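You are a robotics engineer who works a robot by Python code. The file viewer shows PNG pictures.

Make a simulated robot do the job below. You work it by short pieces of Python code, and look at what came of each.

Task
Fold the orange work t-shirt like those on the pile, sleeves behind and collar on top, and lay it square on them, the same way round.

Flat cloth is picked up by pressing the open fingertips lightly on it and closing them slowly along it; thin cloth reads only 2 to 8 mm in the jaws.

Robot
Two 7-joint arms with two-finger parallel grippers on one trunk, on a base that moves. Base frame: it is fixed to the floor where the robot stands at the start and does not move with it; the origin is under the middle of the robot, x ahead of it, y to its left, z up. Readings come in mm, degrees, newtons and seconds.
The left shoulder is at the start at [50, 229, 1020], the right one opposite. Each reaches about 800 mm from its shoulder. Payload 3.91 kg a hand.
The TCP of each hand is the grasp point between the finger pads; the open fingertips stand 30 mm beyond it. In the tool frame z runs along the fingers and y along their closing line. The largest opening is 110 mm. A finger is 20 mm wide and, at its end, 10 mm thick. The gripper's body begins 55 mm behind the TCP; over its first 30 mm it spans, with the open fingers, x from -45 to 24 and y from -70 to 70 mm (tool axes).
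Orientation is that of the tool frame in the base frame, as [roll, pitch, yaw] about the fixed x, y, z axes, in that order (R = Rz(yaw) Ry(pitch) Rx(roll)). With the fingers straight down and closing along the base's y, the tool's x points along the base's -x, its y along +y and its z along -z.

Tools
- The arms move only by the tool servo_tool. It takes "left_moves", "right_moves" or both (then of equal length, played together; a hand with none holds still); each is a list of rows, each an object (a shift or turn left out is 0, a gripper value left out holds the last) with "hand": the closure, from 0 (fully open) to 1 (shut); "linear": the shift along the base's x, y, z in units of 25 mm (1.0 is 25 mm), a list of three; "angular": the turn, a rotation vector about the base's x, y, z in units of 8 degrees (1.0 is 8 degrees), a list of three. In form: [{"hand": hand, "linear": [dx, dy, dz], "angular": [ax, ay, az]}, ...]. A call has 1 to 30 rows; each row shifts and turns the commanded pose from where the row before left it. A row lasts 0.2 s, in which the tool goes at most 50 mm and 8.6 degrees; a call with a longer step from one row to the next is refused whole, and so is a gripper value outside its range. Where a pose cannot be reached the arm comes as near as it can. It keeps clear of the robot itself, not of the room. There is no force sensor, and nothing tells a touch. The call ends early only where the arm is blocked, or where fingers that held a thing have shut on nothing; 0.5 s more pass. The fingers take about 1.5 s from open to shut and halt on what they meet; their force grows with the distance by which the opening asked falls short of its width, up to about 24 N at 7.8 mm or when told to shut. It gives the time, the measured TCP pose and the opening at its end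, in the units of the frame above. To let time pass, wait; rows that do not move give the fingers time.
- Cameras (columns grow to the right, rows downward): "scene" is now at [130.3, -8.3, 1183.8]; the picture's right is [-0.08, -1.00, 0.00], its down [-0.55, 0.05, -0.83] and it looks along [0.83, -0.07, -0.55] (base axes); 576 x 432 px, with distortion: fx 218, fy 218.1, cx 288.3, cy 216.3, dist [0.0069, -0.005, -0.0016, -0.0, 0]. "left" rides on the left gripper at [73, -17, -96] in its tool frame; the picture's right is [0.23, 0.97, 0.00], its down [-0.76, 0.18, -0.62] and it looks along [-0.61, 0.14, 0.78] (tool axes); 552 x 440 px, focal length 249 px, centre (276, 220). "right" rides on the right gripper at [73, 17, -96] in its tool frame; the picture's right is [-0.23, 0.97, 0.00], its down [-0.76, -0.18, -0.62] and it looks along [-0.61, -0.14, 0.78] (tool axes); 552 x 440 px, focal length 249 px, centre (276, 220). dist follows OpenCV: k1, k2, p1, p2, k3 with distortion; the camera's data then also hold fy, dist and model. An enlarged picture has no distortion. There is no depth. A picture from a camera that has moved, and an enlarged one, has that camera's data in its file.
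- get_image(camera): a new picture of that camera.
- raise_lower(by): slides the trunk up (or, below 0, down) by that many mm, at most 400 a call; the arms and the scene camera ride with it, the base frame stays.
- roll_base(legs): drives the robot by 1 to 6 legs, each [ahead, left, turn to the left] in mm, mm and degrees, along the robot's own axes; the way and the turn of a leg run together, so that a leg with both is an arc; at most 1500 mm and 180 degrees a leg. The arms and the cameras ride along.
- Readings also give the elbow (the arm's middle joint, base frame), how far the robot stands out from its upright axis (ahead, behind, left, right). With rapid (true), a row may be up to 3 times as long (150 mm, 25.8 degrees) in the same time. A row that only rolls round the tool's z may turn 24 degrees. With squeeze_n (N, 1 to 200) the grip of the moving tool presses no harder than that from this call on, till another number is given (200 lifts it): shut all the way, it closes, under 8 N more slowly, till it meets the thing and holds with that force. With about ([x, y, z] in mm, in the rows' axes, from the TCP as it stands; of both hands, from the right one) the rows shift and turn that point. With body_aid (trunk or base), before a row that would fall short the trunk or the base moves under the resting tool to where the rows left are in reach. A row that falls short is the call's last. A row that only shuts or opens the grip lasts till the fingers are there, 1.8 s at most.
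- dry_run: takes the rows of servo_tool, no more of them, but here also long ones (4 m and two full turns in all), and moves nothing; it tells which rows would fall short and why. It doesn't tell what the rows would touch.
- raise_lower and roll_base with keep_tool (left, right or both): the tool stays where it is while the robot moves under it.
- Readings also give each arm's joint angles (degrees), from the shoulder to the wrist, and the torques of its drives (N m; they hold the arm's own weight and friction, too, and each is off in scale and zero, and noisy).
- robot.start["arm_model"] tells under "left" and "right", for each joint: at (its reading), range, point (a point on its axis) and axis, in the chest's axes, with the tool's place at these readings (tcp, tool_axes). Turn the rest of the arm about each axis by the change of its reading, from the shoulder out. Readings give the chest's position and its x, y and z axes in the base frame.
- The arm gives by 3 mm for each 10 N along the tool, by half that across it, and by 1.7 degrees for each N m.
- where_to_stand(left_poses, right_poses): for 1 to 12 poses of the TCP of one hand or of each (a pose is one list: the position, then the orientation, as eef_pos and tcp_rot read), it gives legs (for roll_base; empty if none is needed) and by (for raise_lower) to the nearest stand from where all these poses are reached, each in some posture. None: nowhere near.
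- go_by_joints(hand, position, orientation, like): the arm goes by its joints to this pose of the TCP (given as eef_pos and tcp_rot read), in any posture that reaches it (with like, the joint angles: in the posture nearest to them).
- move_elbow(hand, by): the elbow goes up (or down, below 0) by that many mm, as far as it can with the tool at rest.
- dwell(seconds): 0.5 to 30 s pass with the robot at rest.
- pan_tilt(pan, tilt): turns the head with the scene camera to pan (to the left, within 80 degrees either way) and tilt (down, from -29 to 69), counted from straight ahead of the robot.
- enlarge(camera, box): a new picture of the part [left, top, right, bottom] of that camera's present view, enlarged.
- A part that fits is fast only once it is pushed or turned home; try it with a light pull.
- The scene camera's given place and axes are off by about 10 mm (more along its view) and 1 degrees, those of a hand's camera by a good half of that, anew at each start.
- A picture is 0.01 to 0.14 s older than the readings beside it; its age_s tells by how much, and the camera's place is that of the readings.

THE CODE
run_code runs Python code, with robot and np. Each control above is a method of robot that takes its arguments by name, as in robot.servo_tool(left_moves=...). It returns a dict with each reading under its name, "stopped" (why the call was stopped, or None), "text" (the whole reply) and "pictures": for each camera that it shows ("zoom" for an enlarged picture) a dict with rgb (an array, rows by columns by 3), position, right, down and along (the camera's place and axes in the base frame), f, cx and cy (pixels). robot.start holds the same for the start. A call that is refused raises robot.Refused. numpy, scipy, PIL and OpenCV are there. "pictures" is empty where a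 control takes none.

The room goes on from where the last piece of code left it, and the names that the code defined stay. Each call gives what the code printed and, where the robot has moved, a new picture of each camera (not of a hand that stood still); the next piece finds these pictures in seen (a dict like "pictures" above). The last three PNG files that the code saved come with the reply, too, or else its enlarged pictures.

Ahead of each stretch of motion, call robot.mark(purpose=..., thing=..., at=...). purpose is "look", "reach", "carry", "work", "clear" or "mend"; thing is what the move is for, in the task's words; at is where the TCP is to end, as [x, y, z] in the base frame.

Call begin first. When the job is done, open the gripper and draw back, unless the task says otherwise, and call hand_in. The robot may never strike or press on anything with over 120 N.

Request:
begin()

```text
The code runs in /workdir/runs/start0.
t: 0.0
left_eef_pos: [523.1, 71.6, 1106.6]
left_tcp_rot: [180.0, -0.4, 179.9]
left_grip_width: 109.9
left_joint angles: [134.9, 3.4, -126.2, 49.3, -37.0, 100.0, -144.7]
left_joint torques: [13.58, 2.17, 2.69, -4.05, 0.01, 0.02, -0.03]
left_elbow: [278.0, 231.1, 1231.0]
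right_eef_pos: [365.3, -315.0, 1099.0]
right_tcp_rot: [180.0, -0.3, 179.8]
right_grip_width: 109.9
right_joint angles: [-10.1, 132.4, 34.0, 99.7, -44.9, 98.8, -149.6]
right_joint torques: [6.85, 5.94, 4.5, -3.95, 0.04, 0.02, -0.03]
right_elbow: [104.0, -450.2, 1230.9]
trunk travel left (down, up): [-240.0, 263.0]
robot x, y, heading: [1.3, 1.0, -0.1]
stands out: [570.0, 300.0, 310.0, 520.0]
chest position: [-0.1, -0.1, 1019.7]
chest axes: [[1.0, 0.0, 0.0], [0.0, 1.0, 0.0], [0.0, 0.0, 1.0]]
head pan, tilt: [-4.7, 33.7]
at 0 s; pictures: scene, right, left
```

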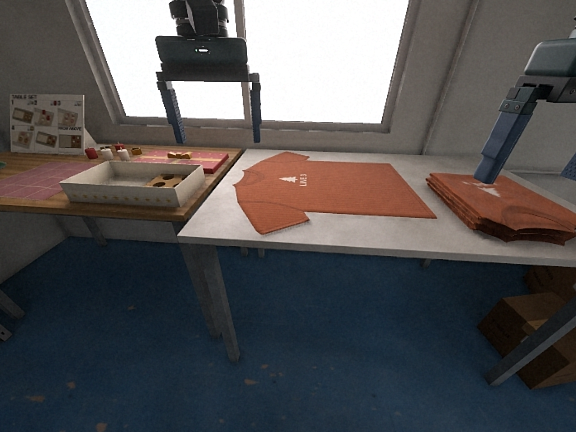

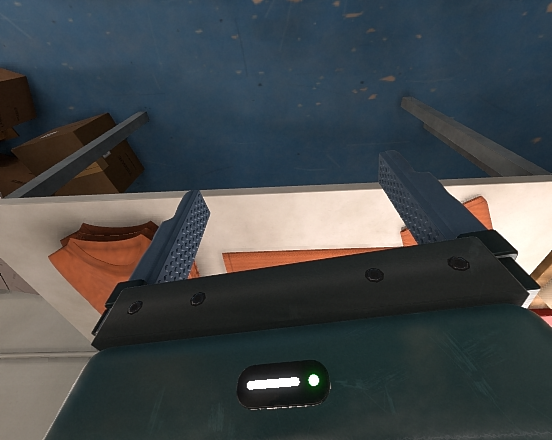

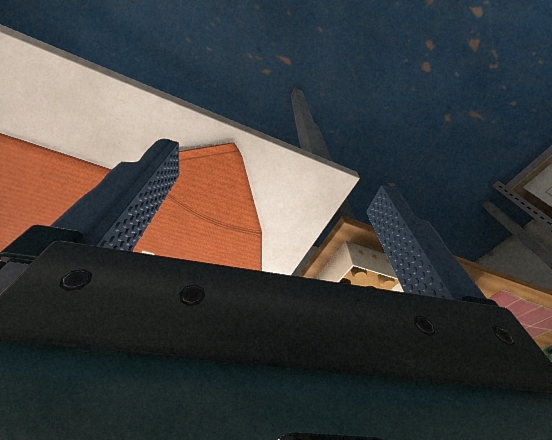

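```python
import json, PIL.Image as I
print(robot.start.keys())
print({k:(v if k not in('pictures',) else None) for k,v in robot.start.items() if k not in ('text',)})
for c,p in robot.start['pictures'].items():
    print(c,{k:(v if k!='rgb' else v.shape) for k,v in p.items()})
z1=robot.enlarge(camera='scene',box=[215,130,455,260])
z2=robot.enlarge(camera='scene',box=[410,140,576,265])
print({k:(v if k!='rgb' else v.shape) for k,v in z1['pictures']['zoom'].items()})
```

```text
dict_keys(['stopped', 'text', 't', 'left_eef_pos', 'left_tcp_rot', 'left_grip_width', 'left_joint angles', 'left_joint torques', 'left_elbow', 'right_eef_pos', 'right_tcp_rot', 'right_grip_width', 'right_joint angles', 'right_joint torques', 'right_elbow', 'trunk travel left (down, up)', 'robot x, y, heading', 'stands out', 'chest position', 'chest axes', 'head pan, tilt', 'pictures', 'arm_model'])
{'stopped': None, 't': 0.0, 'left_eef_pos': [523.1, 71.6, 1106.6], 'left_tcp_rot': [180.0, -0.4, 179.9], 'left_grip_width': 109.9, 'left_joint angles': [134.9, 3.4, -126.2, 49.3, -37.0, 100.0, -144.7], 'left_joint torques': [13.58, 2.17, 2.69, -4.05, 0.01, 0.02, -0.03], 'left_elbow': [278.0, 231.1, 1231.0], 'right_eef_pos': [365.3, -315.0, 1099.0], 'right_tcp_rot': [180.0, -0.3, 179.8], 'right_grip_width': 109.9, 'right_joint angles': [-10.1, 132.4, 34.0, 99.7, -44.9, 98.8, -149.6], 'right_joint torques': [6.85, 5.94, 4.5, -3.95, 0.04, 0.02, -0.03], 'right_elbow': [104.0, -450.2, 1230.9], 'trunk travel left (down, up)': [-240.0, 263.0], 'robot x, y, heading': [1.3, 1.0, -0.1], 'stands out': [570.0, 300.0, 310.0, 520.0], 'chest position': [-0.1, -0.1, 1019.7], 'chest axes': [[1.0, 0.0, 0.0], [0.0, 1.0, 0.0], [0.0, 0.0, 1.0]], 'head pan, tilt': [-4.7, 33.7], 'pictures': None, 'arm_model': {'left': {'at':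 [134.86, 3.43, -126.24, 49.26, -37.01, 99.95, -144.72], 'range': [[-66.0, 170.0], [-23.0, 147.0], [-147.0, 147.0], [2.0, 144.0], [-164.0, 164.0], [-115.0, 115.0], [-172.0, 172.0]], 'point': [[50.0, 164.6, 0.0], [50.0, 229.0, 0.0], [115.8, 234.6, 65.5], [278.4, 231.5, 210.6], [360.3, 188.1, 242.4], [524.3, 71.6, 276.7], [523.9, 71.6, 221.7]], 'axis': [[0.0, -1.0, 0.0], [-0.7054, 0.0, 0.7088], [-0.7075, -0.0599, -0.7041], [0.5439, 0.5901, -0.5967], [-0.8037, 0.5709, -0.1679], [0.5797, 0.8148, -0.004], [0.0064, 0.0004, 1.0]], 'slides': [False, False, False, False, False, False, False], 'tcp': [523.1, 71.5, 86.7], 'tool_axes': [[-1.0, 0.0026, 0.0064], [0.0026, 1.0, -0.0005], [-0.0064, -0.0004, -1.0]]}, 'right': {'at': [-10.06, 132.4, 34.02, 99.67, -44.95, 98.75, -149.65], 'range': [[-66.0, 170.0], [-23.0, 147.0], [-147.0, 147.0], [2.0, 144.0], [-164.0, 164.0], [-115.0, 115.0], [-172.0, 172.0]], 'point': [[50.0, -164.6, 0.0], [50.0, -229.0, 0.0], [61.0, -297.7, 61.7], [104.3, -450.4, 211.0], [191.8, -416.1, 239.1], [366.4, -314.9, 269.1], [366.0, -314.9, 214.1]], 'axis': [[0.0, -1.0, 0.0], [-0.9846, 0.0, 0.1747], [0.1178, -0.7385, 0.6639], [-0.444, 0.5588, 0.7004], [0.8559, 0.4959, 0.1469], [-0.5016, 0.8651, 0.0023], [-0.0058, -0.0007, -1.0]], 'slides': [False, False, False, False, False, False, False], 'tcp': [365.3, -315.0, 79.1], 'tool_axes': [[-1.0, 0.0043, 0.0058], [0.0043, 1.0, -0.0008], [-0.0058, -0.0007, -1.0]]}}}
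scene {'position': array([ 130.3,   -8.3, 1183.8]), 'right': array([-0.0821, -0.9966,  0.    ]), 'down': array([-0.5523,  0.0455, -0.8324]), 'along': array([ 0.8296, -0.0684, -0.5542]), 'f': 218.0, 'cx': 288.3, 'cy': 216.3, 'fy': 218.1, 'dist': array([ 0.0069, -0.005 , -0.0016, -0.    ,  0.    ]), 'model': 'radial', 'age_s': 0.031, 'rgb': (432, 576, 3)}
right {'position': array([ 292.6, -296.3, 1195.4]), 'right': array([ 0.2297,  0.9733, -0.0019]), 'down': array([ 0.7651, -0.1795,  0.6183]), 'along': array([ 0.6015, -0.1434, -0.786 ]), 'f': 249.4, 'cx': 276.0, 'cy': 220.0, 'age_s': 0.025, 'rgb': (440, 552, 3)}
left {'position': array([ 451.4,   54.9, 1203. ]), 'right': array([-0.2262,  0.9741,  0.0015]), 'down': array([0.7663, 0.177 , 0.6177]), 'along': array([ 0.6014,  0.1409, -0.7865]), 'f': 249.4, 'cx': 276.0, 'cy': 220.0, 'age_s': 0.016, 'rgb': (440, 552, 3)}
{'position': array([ 130.3,   -8.3, 1183.8]), 'right': array([-0.0821, -0.9966,  0.    ]), 'down': array([-0.5523,  0.0455, -0.8324]), 'along': array([ 0.8296, -0.0684, -0.5542]), 'f': 523.9, 'cx': 176.1, 'cy': 268.1, 'age_s': 0.031, 'rgb': (435, 576, 3)}
at 0 s; pictures: 002_zoom.png, 003_zoom.png
```

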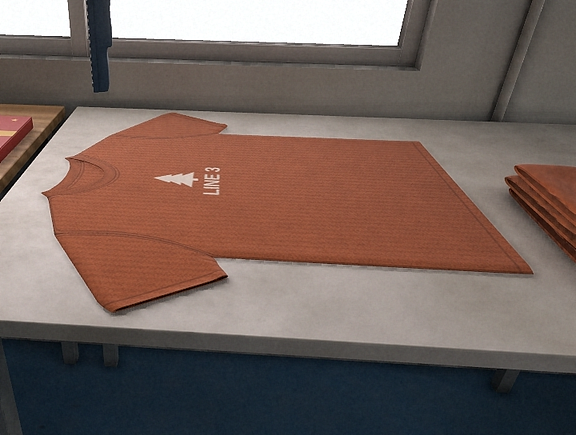

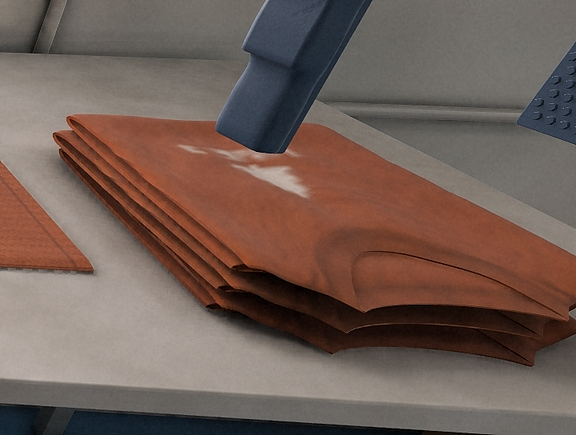

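```python
import cv2
def ray(p,u,v):
    if 'dist' in p and p.get('dist') is not None:
        K=np.array([[p['f'],0,p['cx']],[0,p.get('fy',p['f']),p['cy']],[0,0,1]])
        x,y=cv2.undistortPoints(np.array([[[u,v]]],float),K,np.array(p['dist'],float))[0,0]
    else:
        x,y=(u-p['cx'])/p['f'],(v-p['cy'])/p['f']
    d=np.array(p['along'])+x*np.array(p['right'])+y*np.array(p['down'])
    return np.array(p['position'],float),d/np.linalg.norm(d)
def onz(p,u,v,z):
    o,d=ray(p,u,v); return o+d*(z-o[2])/d[2]
def tri(*obs):
    A=np.zeros((3,3));b=np.zeros(3);rs=[]
    for p,u,v in obs:
        o,d=ray(p,u,v);M=np.eye(3)-np.outer(d,d);A+=M;b+=M@o;rs.append((o,M))
    X=np.linalg.solve(A,b)
    return X.round(1),[round(float(np.linalg.norm(M@(X-o))),1) for o,M in rs]
def proj(p,X):
    X=np.atleast_2d(np.array(X,float))-np.array(p['position'])
    c=np.stack([X@np.array(p['right']),X@np.array(p['down']),X@np.array(p['along'])],1)
    x,y=c[:,0]/c[:,2],c[:,1]/c[:,2]
    if 'dist' in p and p.get('dist') is not None:
        k1,k2,p1,p2,k3=p['dist'];r2=x*x+y*y;g=1+k1*r2+k2*r2**2+k3*r2**3
        x,y=x*g+2*p1*x*y+p2*(r2+2*x*x),y*g+p1*(r2+2*y*y)+2*p2*x*y
    return np.stack([p['cx']+p['f']*x,p['cy']+p.get('fy',p['f'])*y],1)
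S0=robot.start['pictures']
Z1=z1['pictures']['zoom'];Z2=z2['pictures']['zoom']
print('table corner',tri((S0['scene'],178,236),(S0['left'],359,175)))
print('sleeve',tri((Z1,113,311),(S0['left'],236,143),(S0['right'],485,196)))
print('hem near',tri((Z1,534,273),(S0['right'],222,253)))
a=robot.enlarge(camera='right',box=[30,180,230,340])
b=robot.enlarge(camera='left',box=[130,100,400,300])
c=robot.enlarge(camera='right',box=[370,160,552,300])
```

```text
table corner (array([623. , 251.2, 805.3]), [4.0, 4.0])
sleeve (array([621.5,  25. , 800.4]), [1.4, 4.6, 5.8])
hem near (array([ 641.4, -501.6,  814.2]), [4.0, 4.0])
at 0 s; pictures: 004_zoom.png, 005_zoom.png, 006_zoom.png
```

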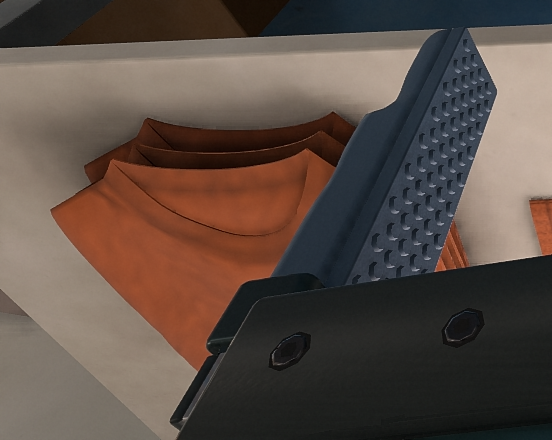

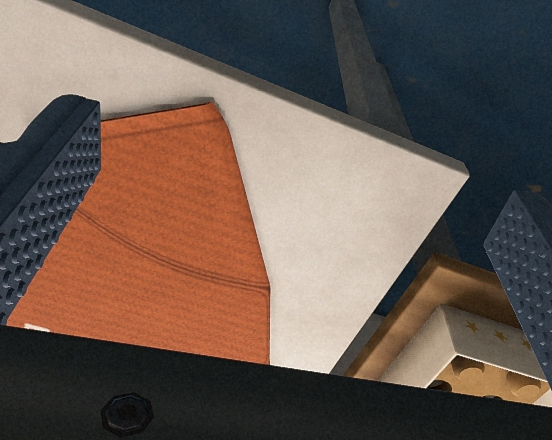

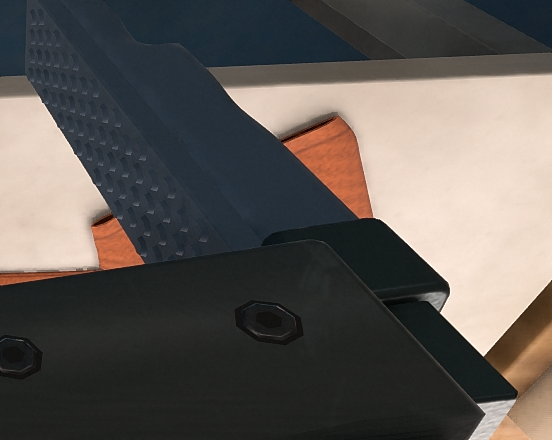

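```python
def ortho(ps,z,x0,x1,y0,y1,s=1.0,grid=100,name=None):
    # image: right = -y, up = +x
    W=int((y1-y0)*s);H=int((x1-x0)*s)
    uu,vv=np.meshgrid(np.arange(W),np.arange(H))
    X=np.stack([x1-vv.ravel()/s,y1-uu.ravel()/s,np.full(W*H,z)],1)
    out=np.zeros((H,W,3),np.uint8)
    for p in ps:
        q=proj(p,X).reshape(H,W,2).astype(np.float32)
        front=((X-p['position'])@p['along']).reshape(H,W)>0
        im=cv2.remap(p['rgb'],q[...,0],q[...,1],cv2.INTER_CUBIC)
        h,w=p['rgb'].shape[:2]
        m=(q[...,0]>=1)&(q[...,0]<w-2)&(q[...,1]>=1)&(q[...,1]<h-2)&front
        out[m]=im[m]
    if grid:
        ov=out.copy()
        for x in range(int(np.ceil(x0/grid))*grid,int(x1)+1,grid):
            v=int(round((x1-x)*s));cv2.line(ov,(0,v),(W,v),(0,255,255),1);cv2.putText(out,str(x),(2,v-2),0,0.4,(255,255,0),1);cv2.putText(ov,str(x),(2,v-2),0,0.4,(255,255,0),1)
        for y in range(int(np.ceil(y0/grid))*grid,int(y1)+1,grid):
            u=int(round((y1-y)*s));cv2.line(ov,(u,0),(u,H),(0,255,255),1);cv2.putText(out,str(y),(u+2,H-4),0,0.4,(255,255,0),1);cv2.putText(ov,str(y),(u+2,H-4),0,0.4,(255,255,0),1)
        out=cv2.addWeighted(out,0.7,ov,0.3,0)
    if name: I.fromarray(out).save(name)
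    return out
def zoom(cam,box): return robot.enlarge(camera=cam,box=box)['pictures']['zoom']
zs=[zoom('scene',b) for b in ([220,140,340,245],[330,140,450,245],[420,155,576,255])]
o=ortho([S0['scene']]+zs,803,450,1450,-1200,400,0.8,name='o1.png')
```

```text
at 0 s; pictures: o1.png
```

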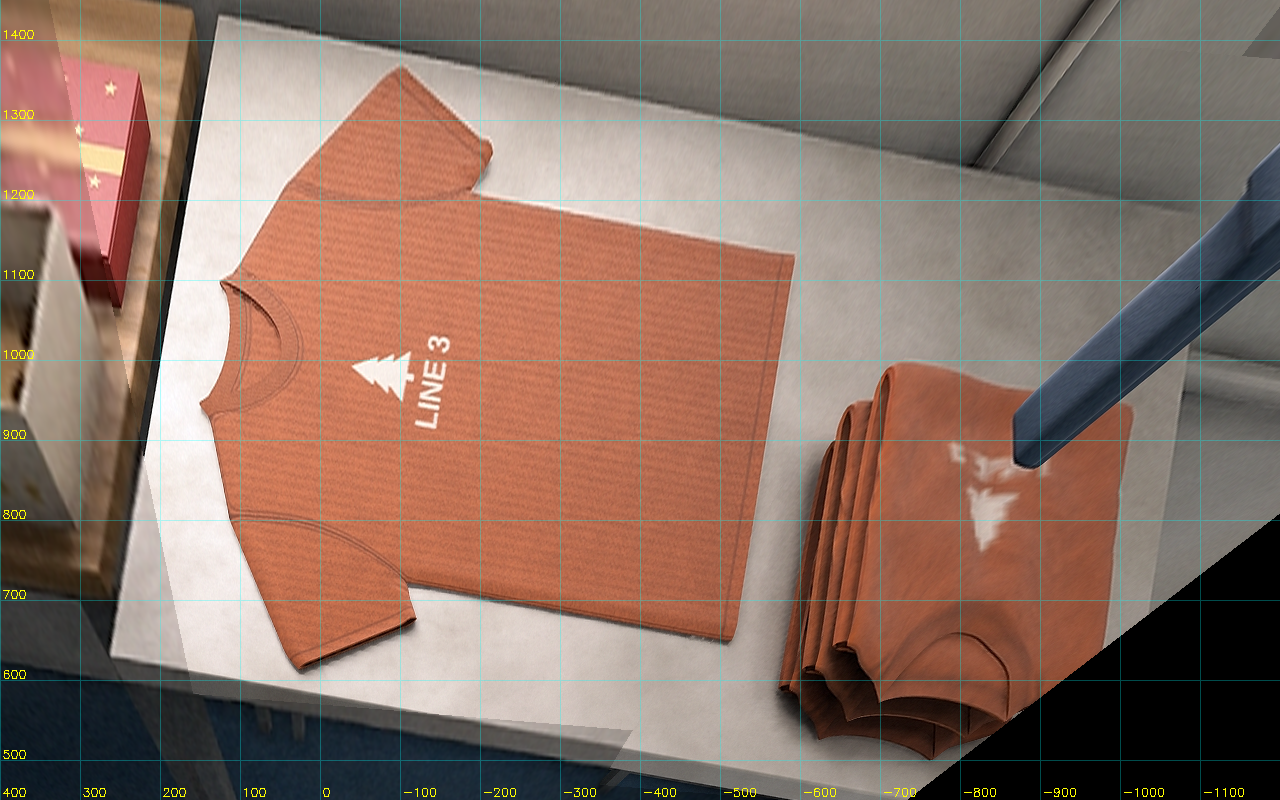

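```python
robot.mark(purpose='look',thing='the pile of t-shirts',at=[365,-315,1099])
r=robot.pan_tilt(pan=-35,tilt=52)
print(r['text'])
S1=robot.get_image(camera='scene')['pictures']['scene']
print(proj(S1,[[590,-575,803],[897,-640,803],[850,-900,850],[500,-850,803]]))
```

```text
t: 1.4
left_eef_pos: [523.1, 71.7, 1106.6]
left_tcp_rot: [180.0, -0.4, 179.9]
left_grip_width: 109.9
left_joint angles: [134.9, 3.4, -126.2, 49.3, -37.0, 100.0, -144.7]
left_joint torques: [13.01, 1.76, 2.88, -4.16, 0.02, 0.07, -0.03]
left_elbow: [278.0, 231.1, 1231.0]
right_eef_pos: [365.3, -315.0, 1099.0]
right_tcp_rot: [180.0, -0.3, 179.8]
right_grip_width: 109.9
right_joint angles: [-10.1, 132.4, 34.0, 99.7, -45.0, 98.8, -149.6]
right_joint torques: [6.93, 6.11, 4.57, -3.91, 0.04, 0.02, -0.02]
right_elbow: [104.0, -450.2, 1230.9]
trunk travel left (down, up): [-240.0, 263.0]
robot x, y, heading: [1.3, 1.0, -0.1]
stands out: [570.0, 300.0, 310.0, 520.0]
chest position: [-0.1, -0.1, 1019.7]
chest axes: [[1.0, 0.0, 0.0], [0.0, 1.0, 0.0], [0.0, 0.0, 1.0]]
head pan, tilt: [-35.0, 52.0]
[[334.49151689 111.69636933]
 [295.05720923  76.36169048]
 [352.04360845  53.24056646]
 [410.98559414  99.58012442]]
at 1 s; pictures: scene
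```

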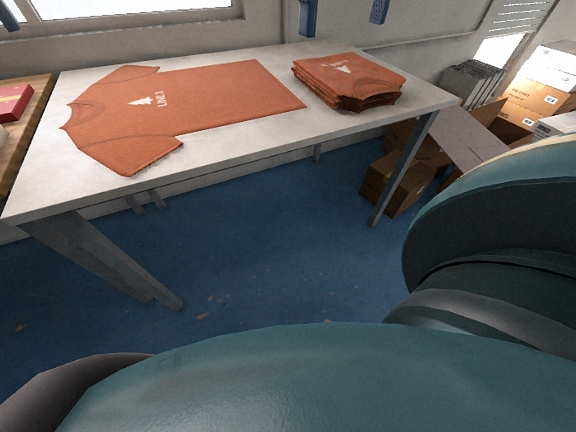

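```python
P1=zoom('scene',[285,35,415,125])
I.fromarray(cv2.resize(P1['rgb'],None,fx=2,fy=2,interpolation=cv2.INTER_CUBIC)).save('p1.png')
P2=zoom('scene',[340,80,576,250])
I.fromarray(cv2.resize(P2['rgb'],None,fx=2,fy=2,interpolation=cv2.INTER_CUBIC)).save('p2.png')
o=ortho([S1],0,0,1500,-1500,500,0.55,name='floor.png')
print(P1['position'],P1['rgb'].shape,P2['rgb'].shape)
```

```text
[  98.5  -48.4 1153.8] (435, 576, 3) (435, 576, 3)
at 1 s; pictures: p1.png, p2.png, floor.png
```

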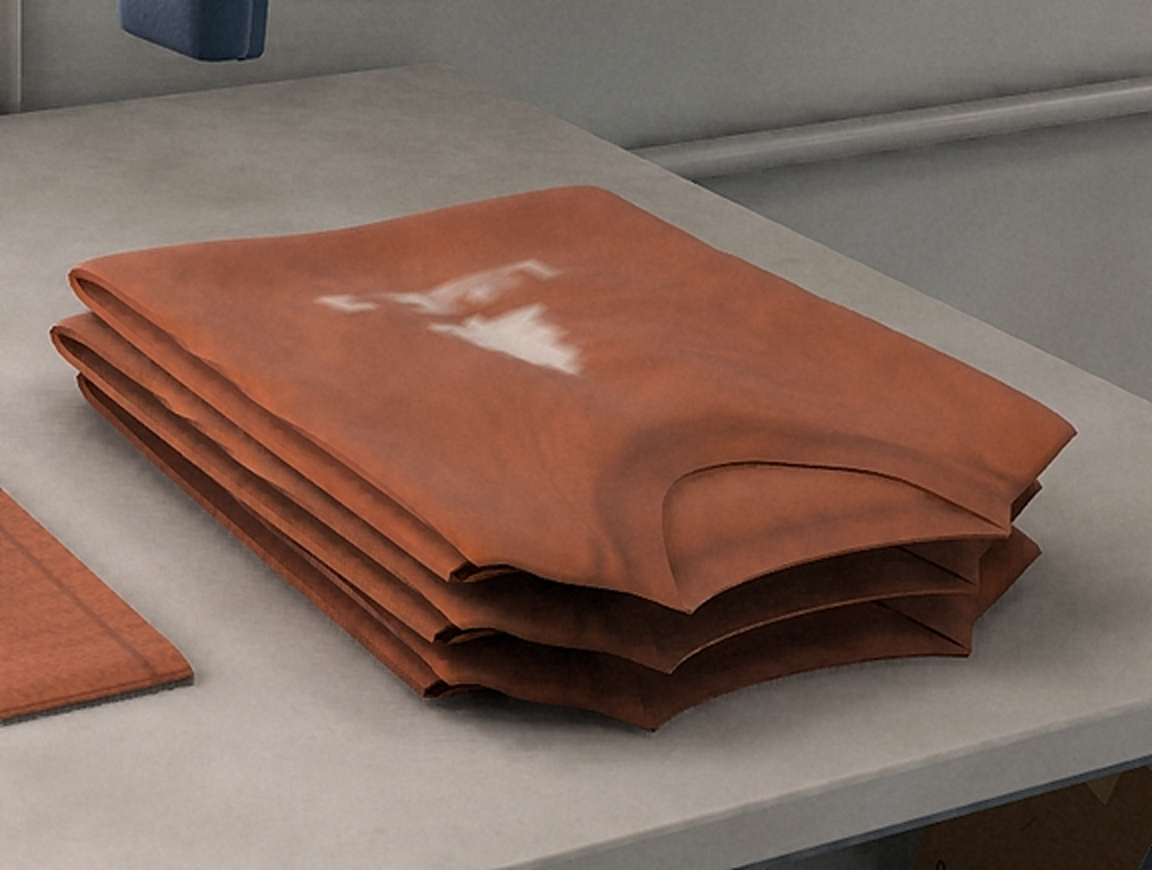

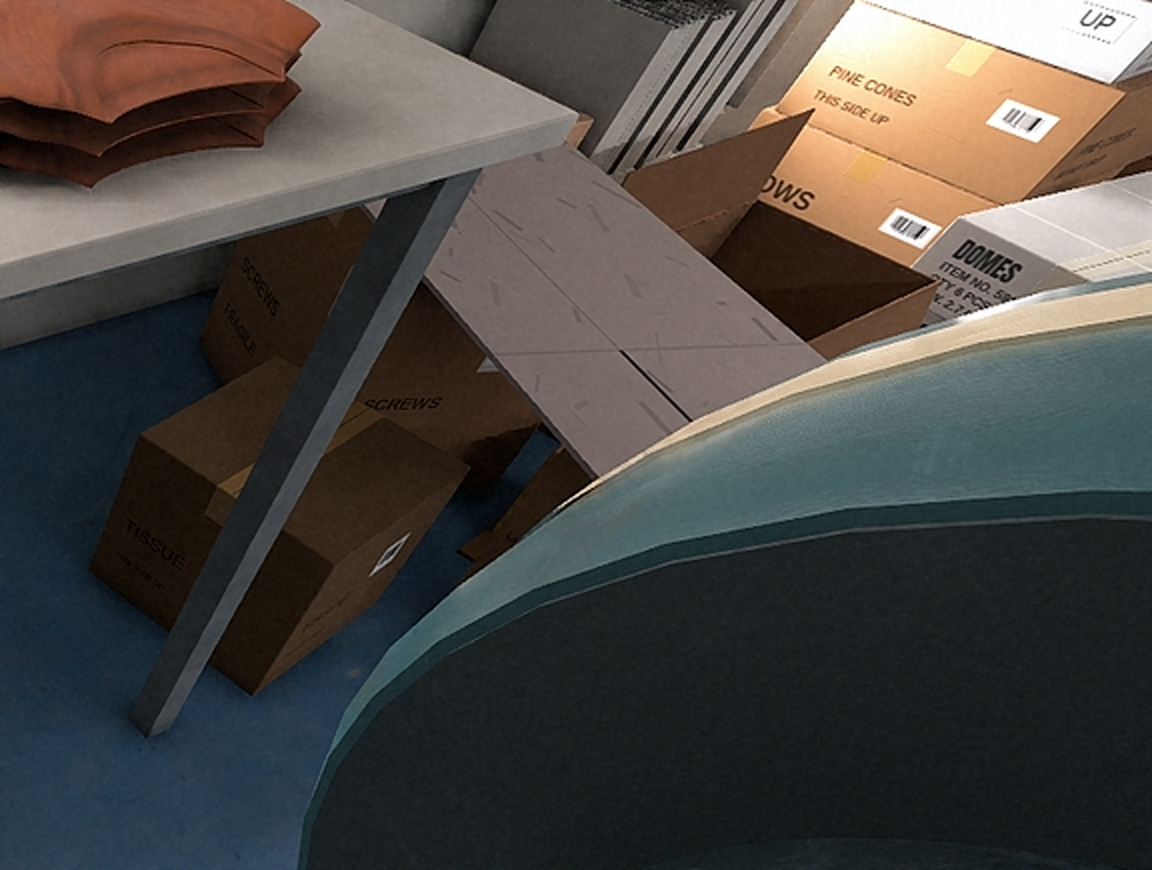

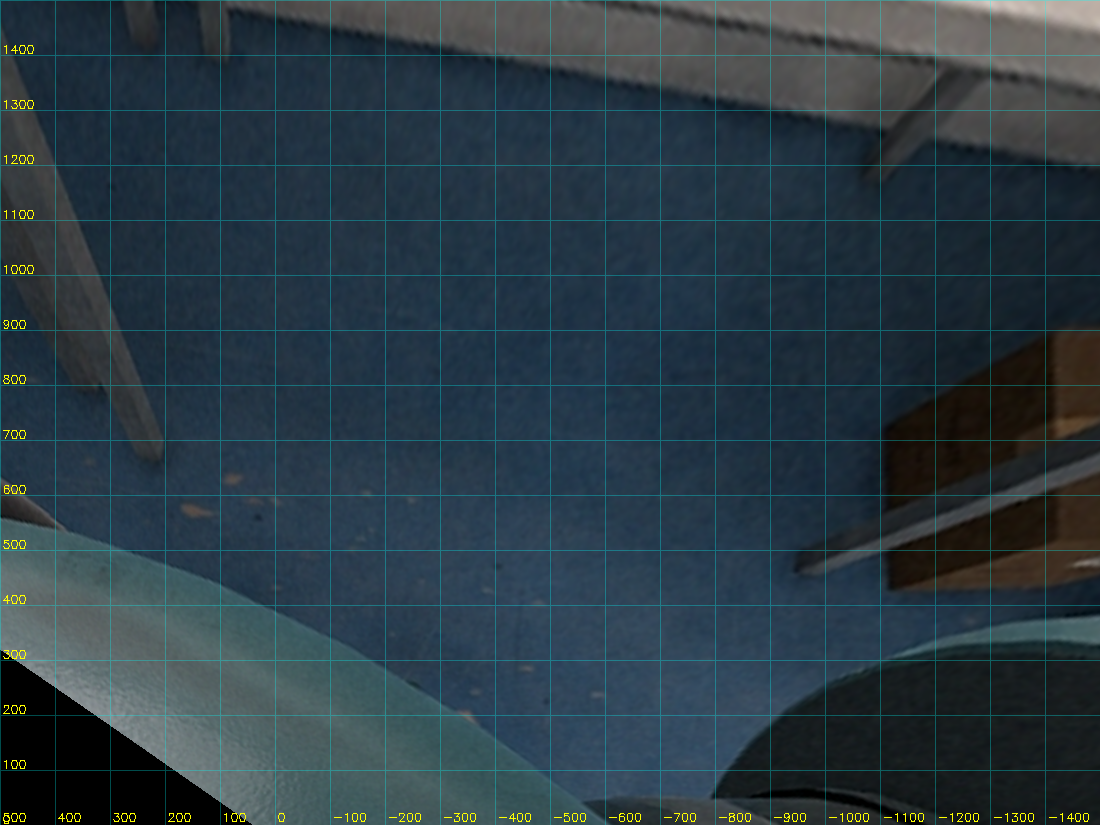

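```python
A=a['pictures']['zoom'];B=b['pictures']['zoom'];C=c['pictures']['zoom']
pts={}
pts['neckL']=tri((P1,345,306),(A,307,149),(Z2,362,311))
pts['neckR']=tri((P1,504,267.5),(A,112,160),(Z2,568,319))
pts['shR']=tri((P1,538.5,216),(A,51,210))
pts['botneckL']=tri((P1,326,365),(A,333,112),(Z2,333,353))
pts['botneckR']=tri((P1,485,328),(A,147,118),(Z2,532,365))
pts['botshR']=tri((P1,520,276),(A,84,166))
pts['hem']=tri((P1,97,339),(A,529,200),(Z2,93,269))
pts['tablecorner']=tri((S1,2,218),(B,469,176),(S0['scene'],178,236))
for k,v in pts.items(): print(k,v)
for z in (850,860,870):
    q={k:onz(P1,u/2,v/2,z).round() for k,(u,v) in dict(shL=(450,575),nL=(690,612),nR=(1008,535),shR=(1077,432),fR=(600,187),fL=(70,275)).items()}
    print(z,q,np.linalg.norm(q['nL']-q['nR']),np.linalg.norm(q['shL']-q['shR']),np.linalg.norm(q['fL']-q['fR']),np.linalg.norm(q['fL']-q['shL']))
sh=[zoom('scene',b) for b in ([50,55,200,185],[170,45,320,160])]
o=ortho([S1]+sh+[P1],803,400,1450,-1100,300,0.9,name='o2.png')
D=zoom('scene',[100,125,196,190]);I.fromarray(cv2.resize(D['rgb'],None,fx=2,fy=2,interpolation=cv2.INTER_CUBIC)).save('d.png')
D=zoom('scene',[50,85,146,150]);I.fromarray(cv2.resize(D['rgb'],None,fx=2,fy=2,interpolation=cv2.INTER_CUBIC)).save('d2.png')
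```

```text
neckL (array([ 521.6, -608.3,  854.5]), [3.9, 8.3, 5.4])
neckR (array([ 501.5, -747.1,  852.5]), [4.8, 9.9, 5.5])
shR (array([ 526.1, -804.7,  866.5]), [7.6, 7.6])
botneckL (array([ 521.3, -606.2,  815.6]), [2.4, 8.5, 6.6])
botneckR (array([ 497.6, -744.8,  812.5]), [5.0, 10.0, 5.5])
botshR (array([ 521.6, -804.5,  826.9]), [6.8, 6.8])
hem (array([ 640.8, -500.3,  815.5]), [0.9, 2.8, 3.6])
tablecorner (array([623.2, 253. , 813.9]), [8.7, 6.9, 6.4])
850 {'shL': array([ 595., -574.,  850.]), 'nL': array([ 527., -622.,  850.]), 'nR': array([ 504., -760.,  850.]), 'shR': array([ 547., -857.,  850.]), 'fR': array([ 861., -916.,  850.]), 'fL': array([ 910., -638.,  850.])} 139.90353819685905 287.04180880143576 282.2853166567471 321.43584118763107
860 {'shL': array([ 578., -557.,  860.]), 'nL': array([ 513., -603.,  860.]), 'nR': array([ 490., -736.,  860.]), 'shR': array([ 532., -831.,  860.]), 'fR': array([ 836., -887.,  860.]), 'fL': array([ 883., -618.,  860.])} 134.97407158413796 277.8344831010003 273.0750812505601 311.0401903291599
870 {'shL': array([ 562., -540.,  870.]), 'nL': array([ 499., -584.,  870.]), 'nR': array([ 477., -713.,  870.]), 'shR': array([ 517., -804.,  870.]), 'fR': array([ 811., -858.,  870.]), 'fL': array([ 856., -599.,  870.])} 130.86252328302402 267.8077668776617 262.8802008520231 299.8616347584332
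at 1 s; pictures: o2.png, d.png, d2.png
```

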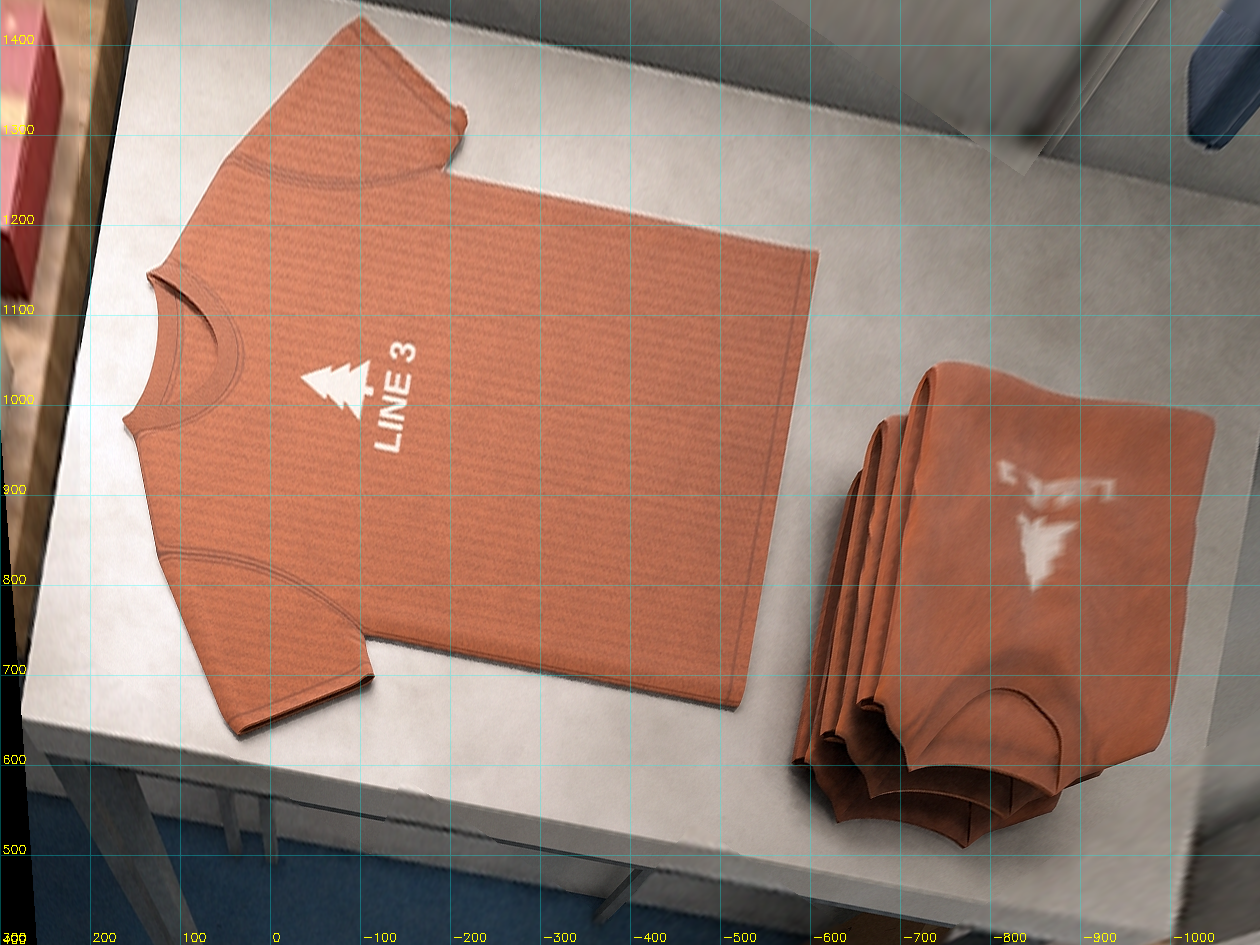

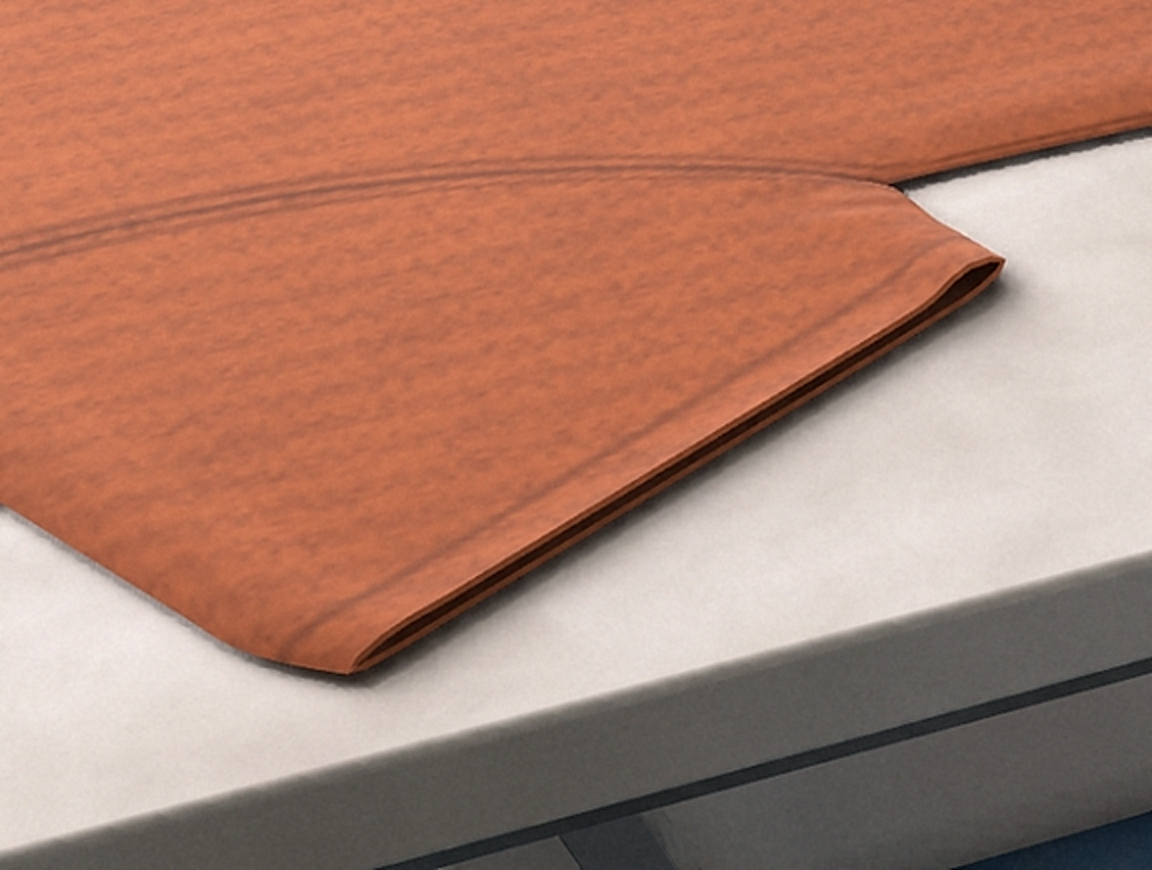

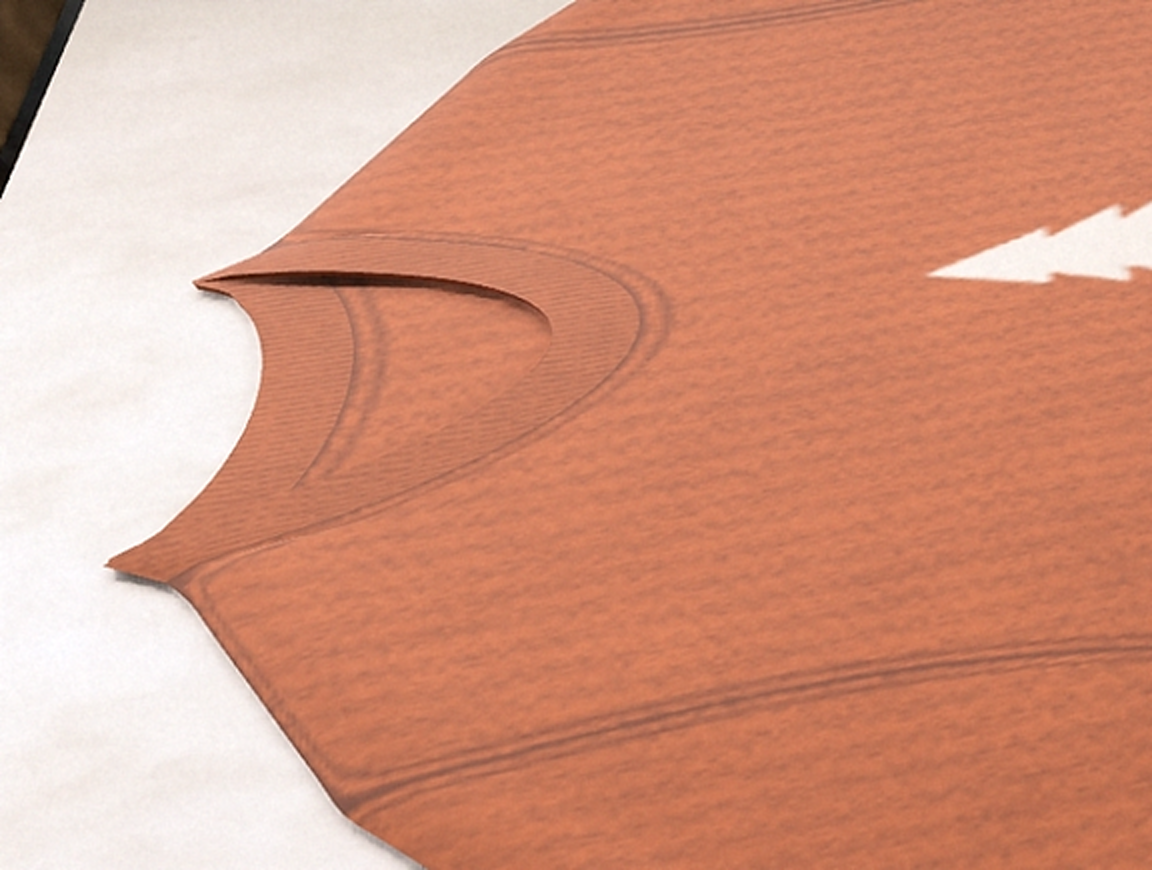

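```python
robot.mark(purpose='reach',thing='orange work t-shirt',at=[836,-138,1286])
r=robot.raise_lower(by=180)
S2=robot.get_image(camera='scene')['pictures']['scene']
S2z=[zoom('scene',b) for b in ([40,70,200,200],[170,70,330,190],[280,65,410,160])]
H2={c:robot.get_image(camera=c)['pictures'][c] for c in ('left','right')}
r2=r
r=robot.roll_base(legs=[[318,-84,-10.5]])
print(r['text'])
r=robot.pan_tilt(pan=0,tilt=50)
print(r['text'])
```

```text
t: 6.6
left_eef_pos: [830.3, -137.4, 1286.2]
left_tcp_rot: [-180.0, -0.4, 169.4]
left_grip_width: 109.9
left_joint angles: [134.9, 3.5, -126.1, 49.3, -37.1, 100.0, -144.6]
left_joint torques: [12.93, 1.87, 2.91, -4.01, -0.03, 0.08, 0.01]
left_elbow: [618.9, 64.8, 1410.0]
right_eef_pos: [604.7, -488.6, 1278.5]
right_tcp_rot: [180.0, -0.3, 169.3]
right_grip_width: 109.9
right_joint angles: [-10.0, 132.4, 34.0, 99.7, -44.9, 98.7, -149.6]
right_joint torques: [6.9, 5.87, 4.56, -4.03, 0.07, 0.04, -0.05]
right_elbow: [323.0, -574.0, 1411.0]
trunk travel left (down, up): [-420.0, 83.0]
robot x, y, heading: [302.8, -111.1, -10.3]
stands out: [570.0, 300.0, 310.0, 520.0]
chest position: [303.3, -112.4, 1199.7]
chest axes: [[0.9833, -0.1821, -0.0004], [0.1821, 0.9833, 0.0001], [0.0004, -0.0002, 1.0]]
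head pan, tilt: [-35.0, 52.0]
t: 8.0
left_eef_pos: [830.3, -137.4, 1286.4]
left_tcp_rot: [-180.0, -0.4, 169.4]
left_grip_width: 109.9
left_joint angles: [134.8, 3.5, -126.1, 49.3, -37.1, 100.0, -144.6]
left_joint torques: [13.27, 1.66, 3.11, -3.88, -0.02, 0.08, 0.06]
left_elbow: [618.9, 64.8, 1410.0]
right_eef_pos: [604.6, -488.6, 1278.8]
right_tcp_rot: [180.0, -0.3, 169.3]
right_grip_width: 109.9
right_joint angles: [-10.0, 132.4, 34.0, 99.7, -44.9, 98.8, -149.6]
right_joint torques: [7.01, 5.99, 4.54, -4.0, 0.04, 0.03, -0.03]
right_elbow: [324.0, -573.9, 1411.0]
trunk travel left (down, up): [-420.0, 83.0]
robot x, y, heading: [303.1, -111.3, -10.3]
stands out: [570.0, 300.0, 310.0, 520.0]
chest position: [303.3, -112.4, 1199.8]
chest axes: [[0.9833, -0.1821, 0.0], [0.1821, 0.9833, 0.0], [0.0, 0.0, 1.0]]
head pan, tilt: [0.0, 50.0]
at 8 s; pictures: scene, right, left, 021_zoom.png, 022_zoom.png, 023_zoom.png
```

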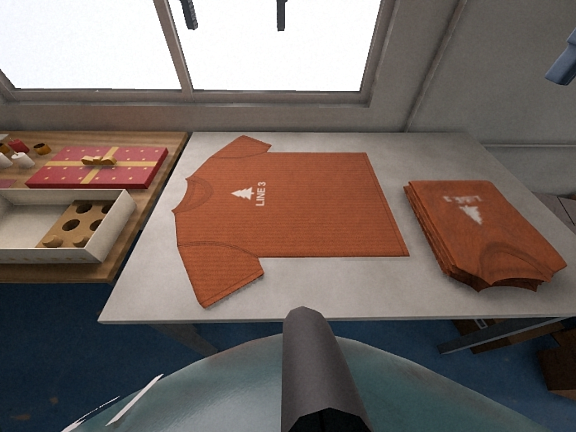

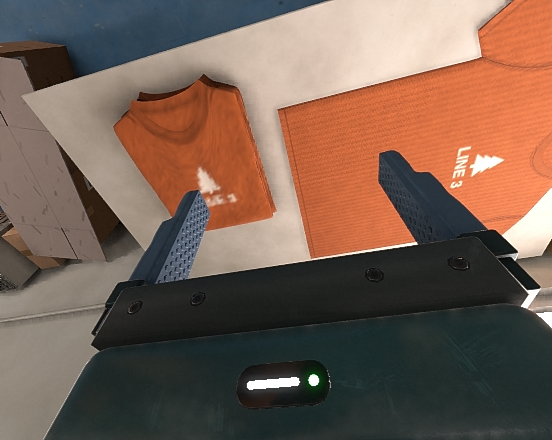

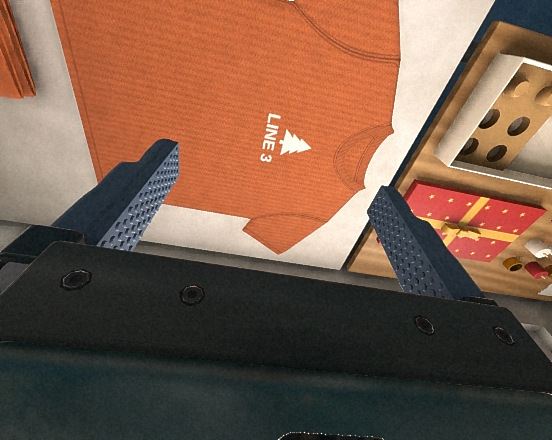

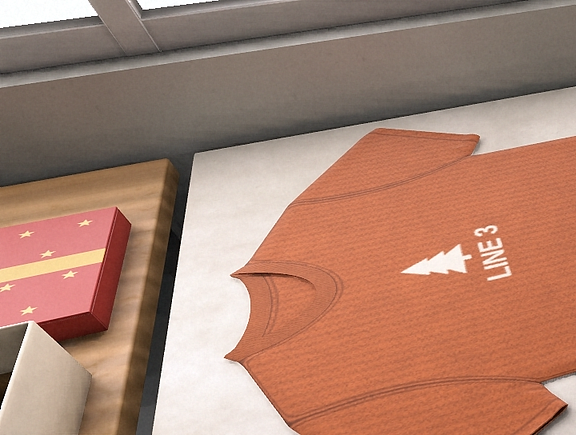

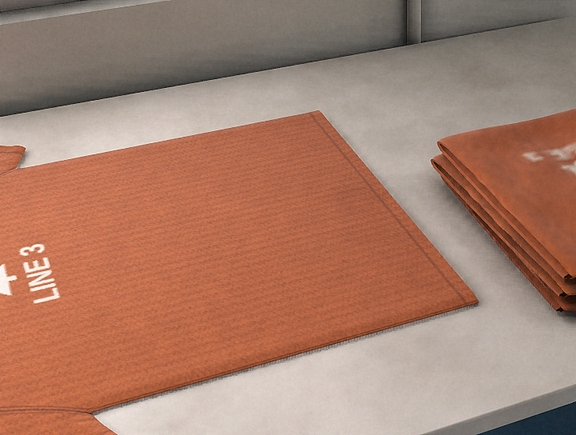

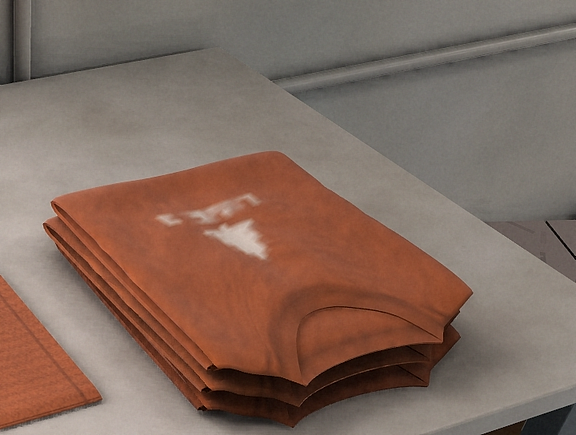

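```python
S3={c:seen[c] for c in seen}
R3=r
s3a=zoom('scene',[160,125,320,315]); s3b=zoom('scene',[330,130,576,320])
l3a=zoom('left',[220,0,420,270]); r3a=zoom('right',[100,60,330,270]); r3b=zoom('right',[400,0,552,200]); l3b=zoom('left',[0,0,200,230])
def save(p,name,k=1.6): I.fromarray(cv2.resize(p['rgb'],None,fx=k,fy=k,interpolation=cv2.INTER_CUBIC)).save(name)
save(s3a,'a.png',2);save(s3b,'b.png',2);save(l3a,'c.png',2)
```

```text
at 8 s; pictures: a.png, b.png, c.png
```

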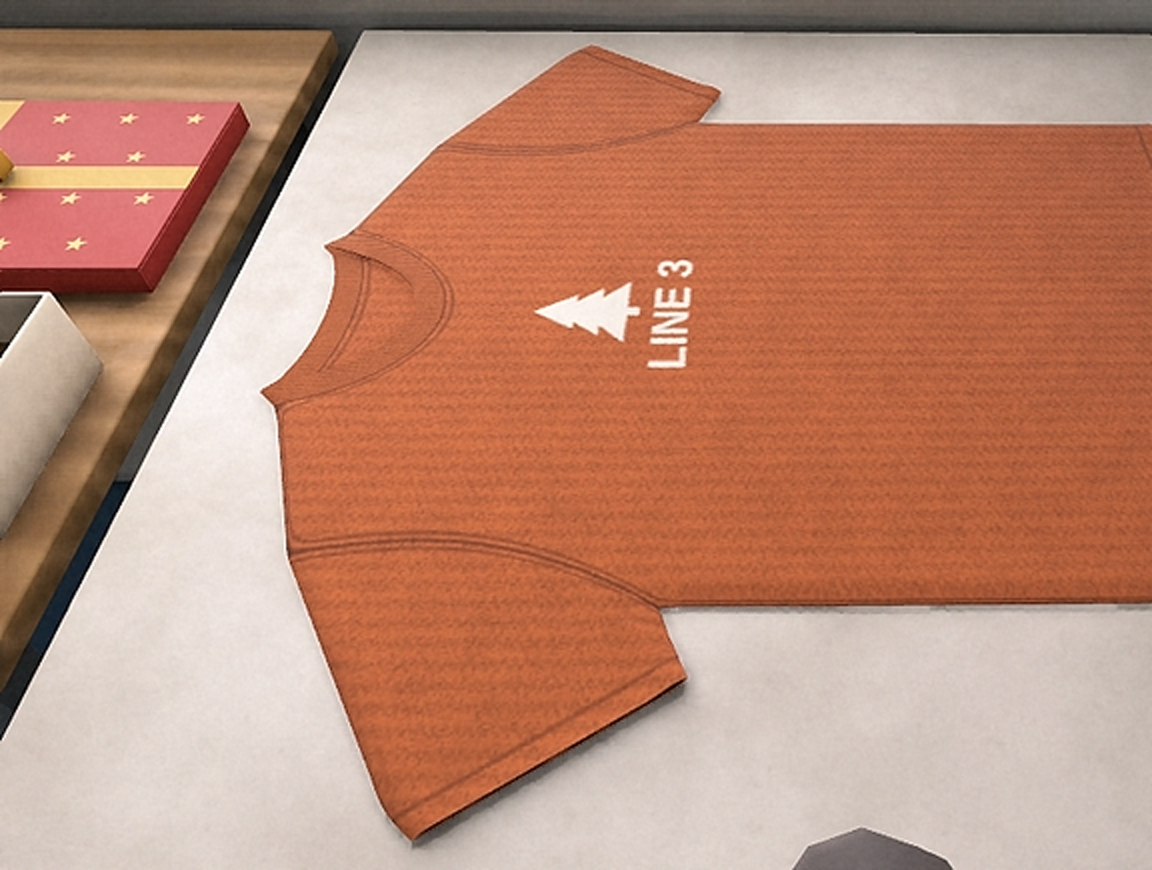

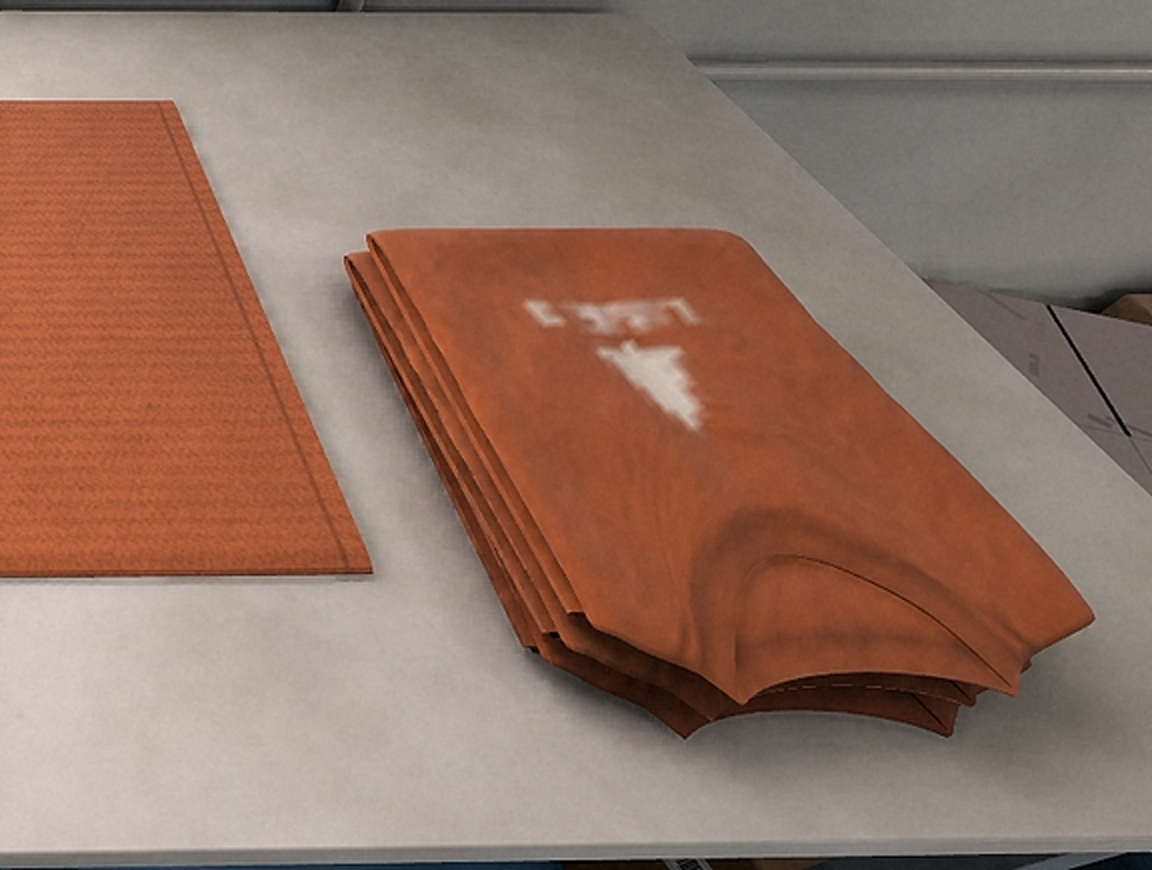

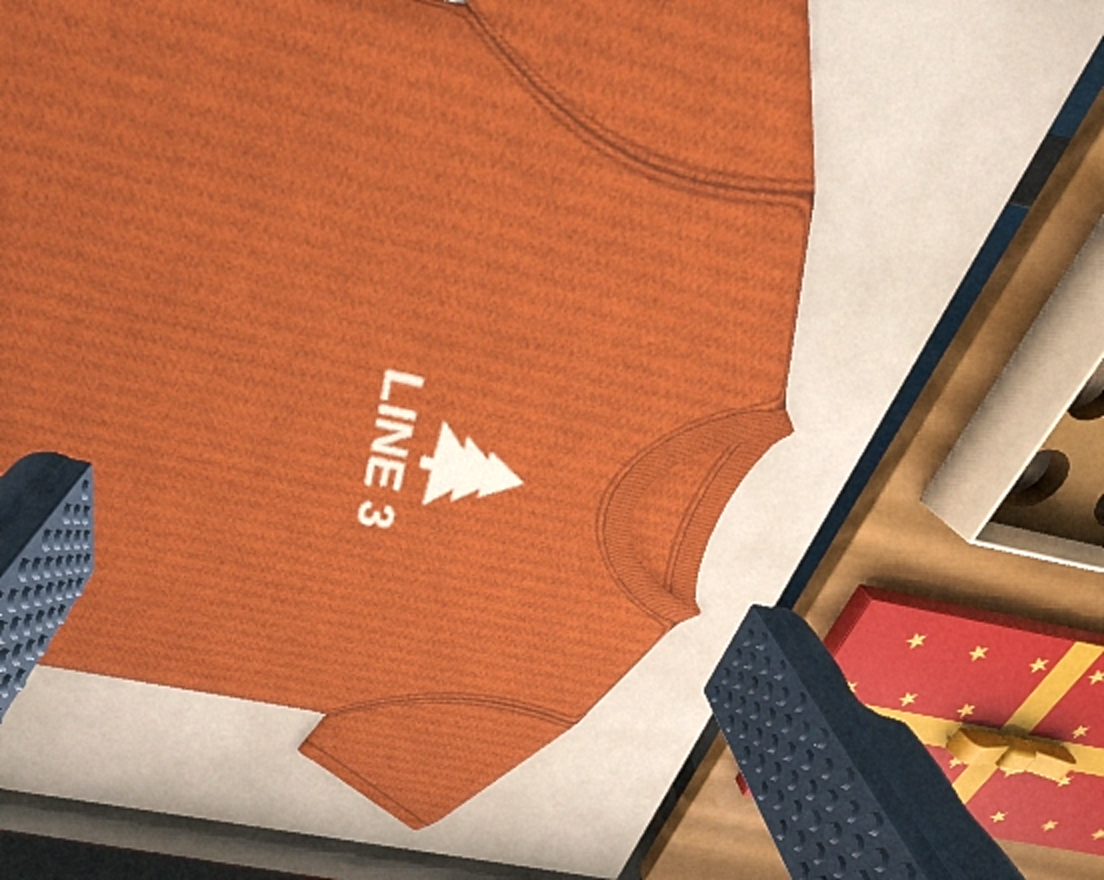

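```python
save(r3a,'a2.png',2);save(r3b,'b2.png',2);save(l3b,'c2.png',2)
```

```text
at 8 s; pictures: a2.png, b2.png, c2.png
```

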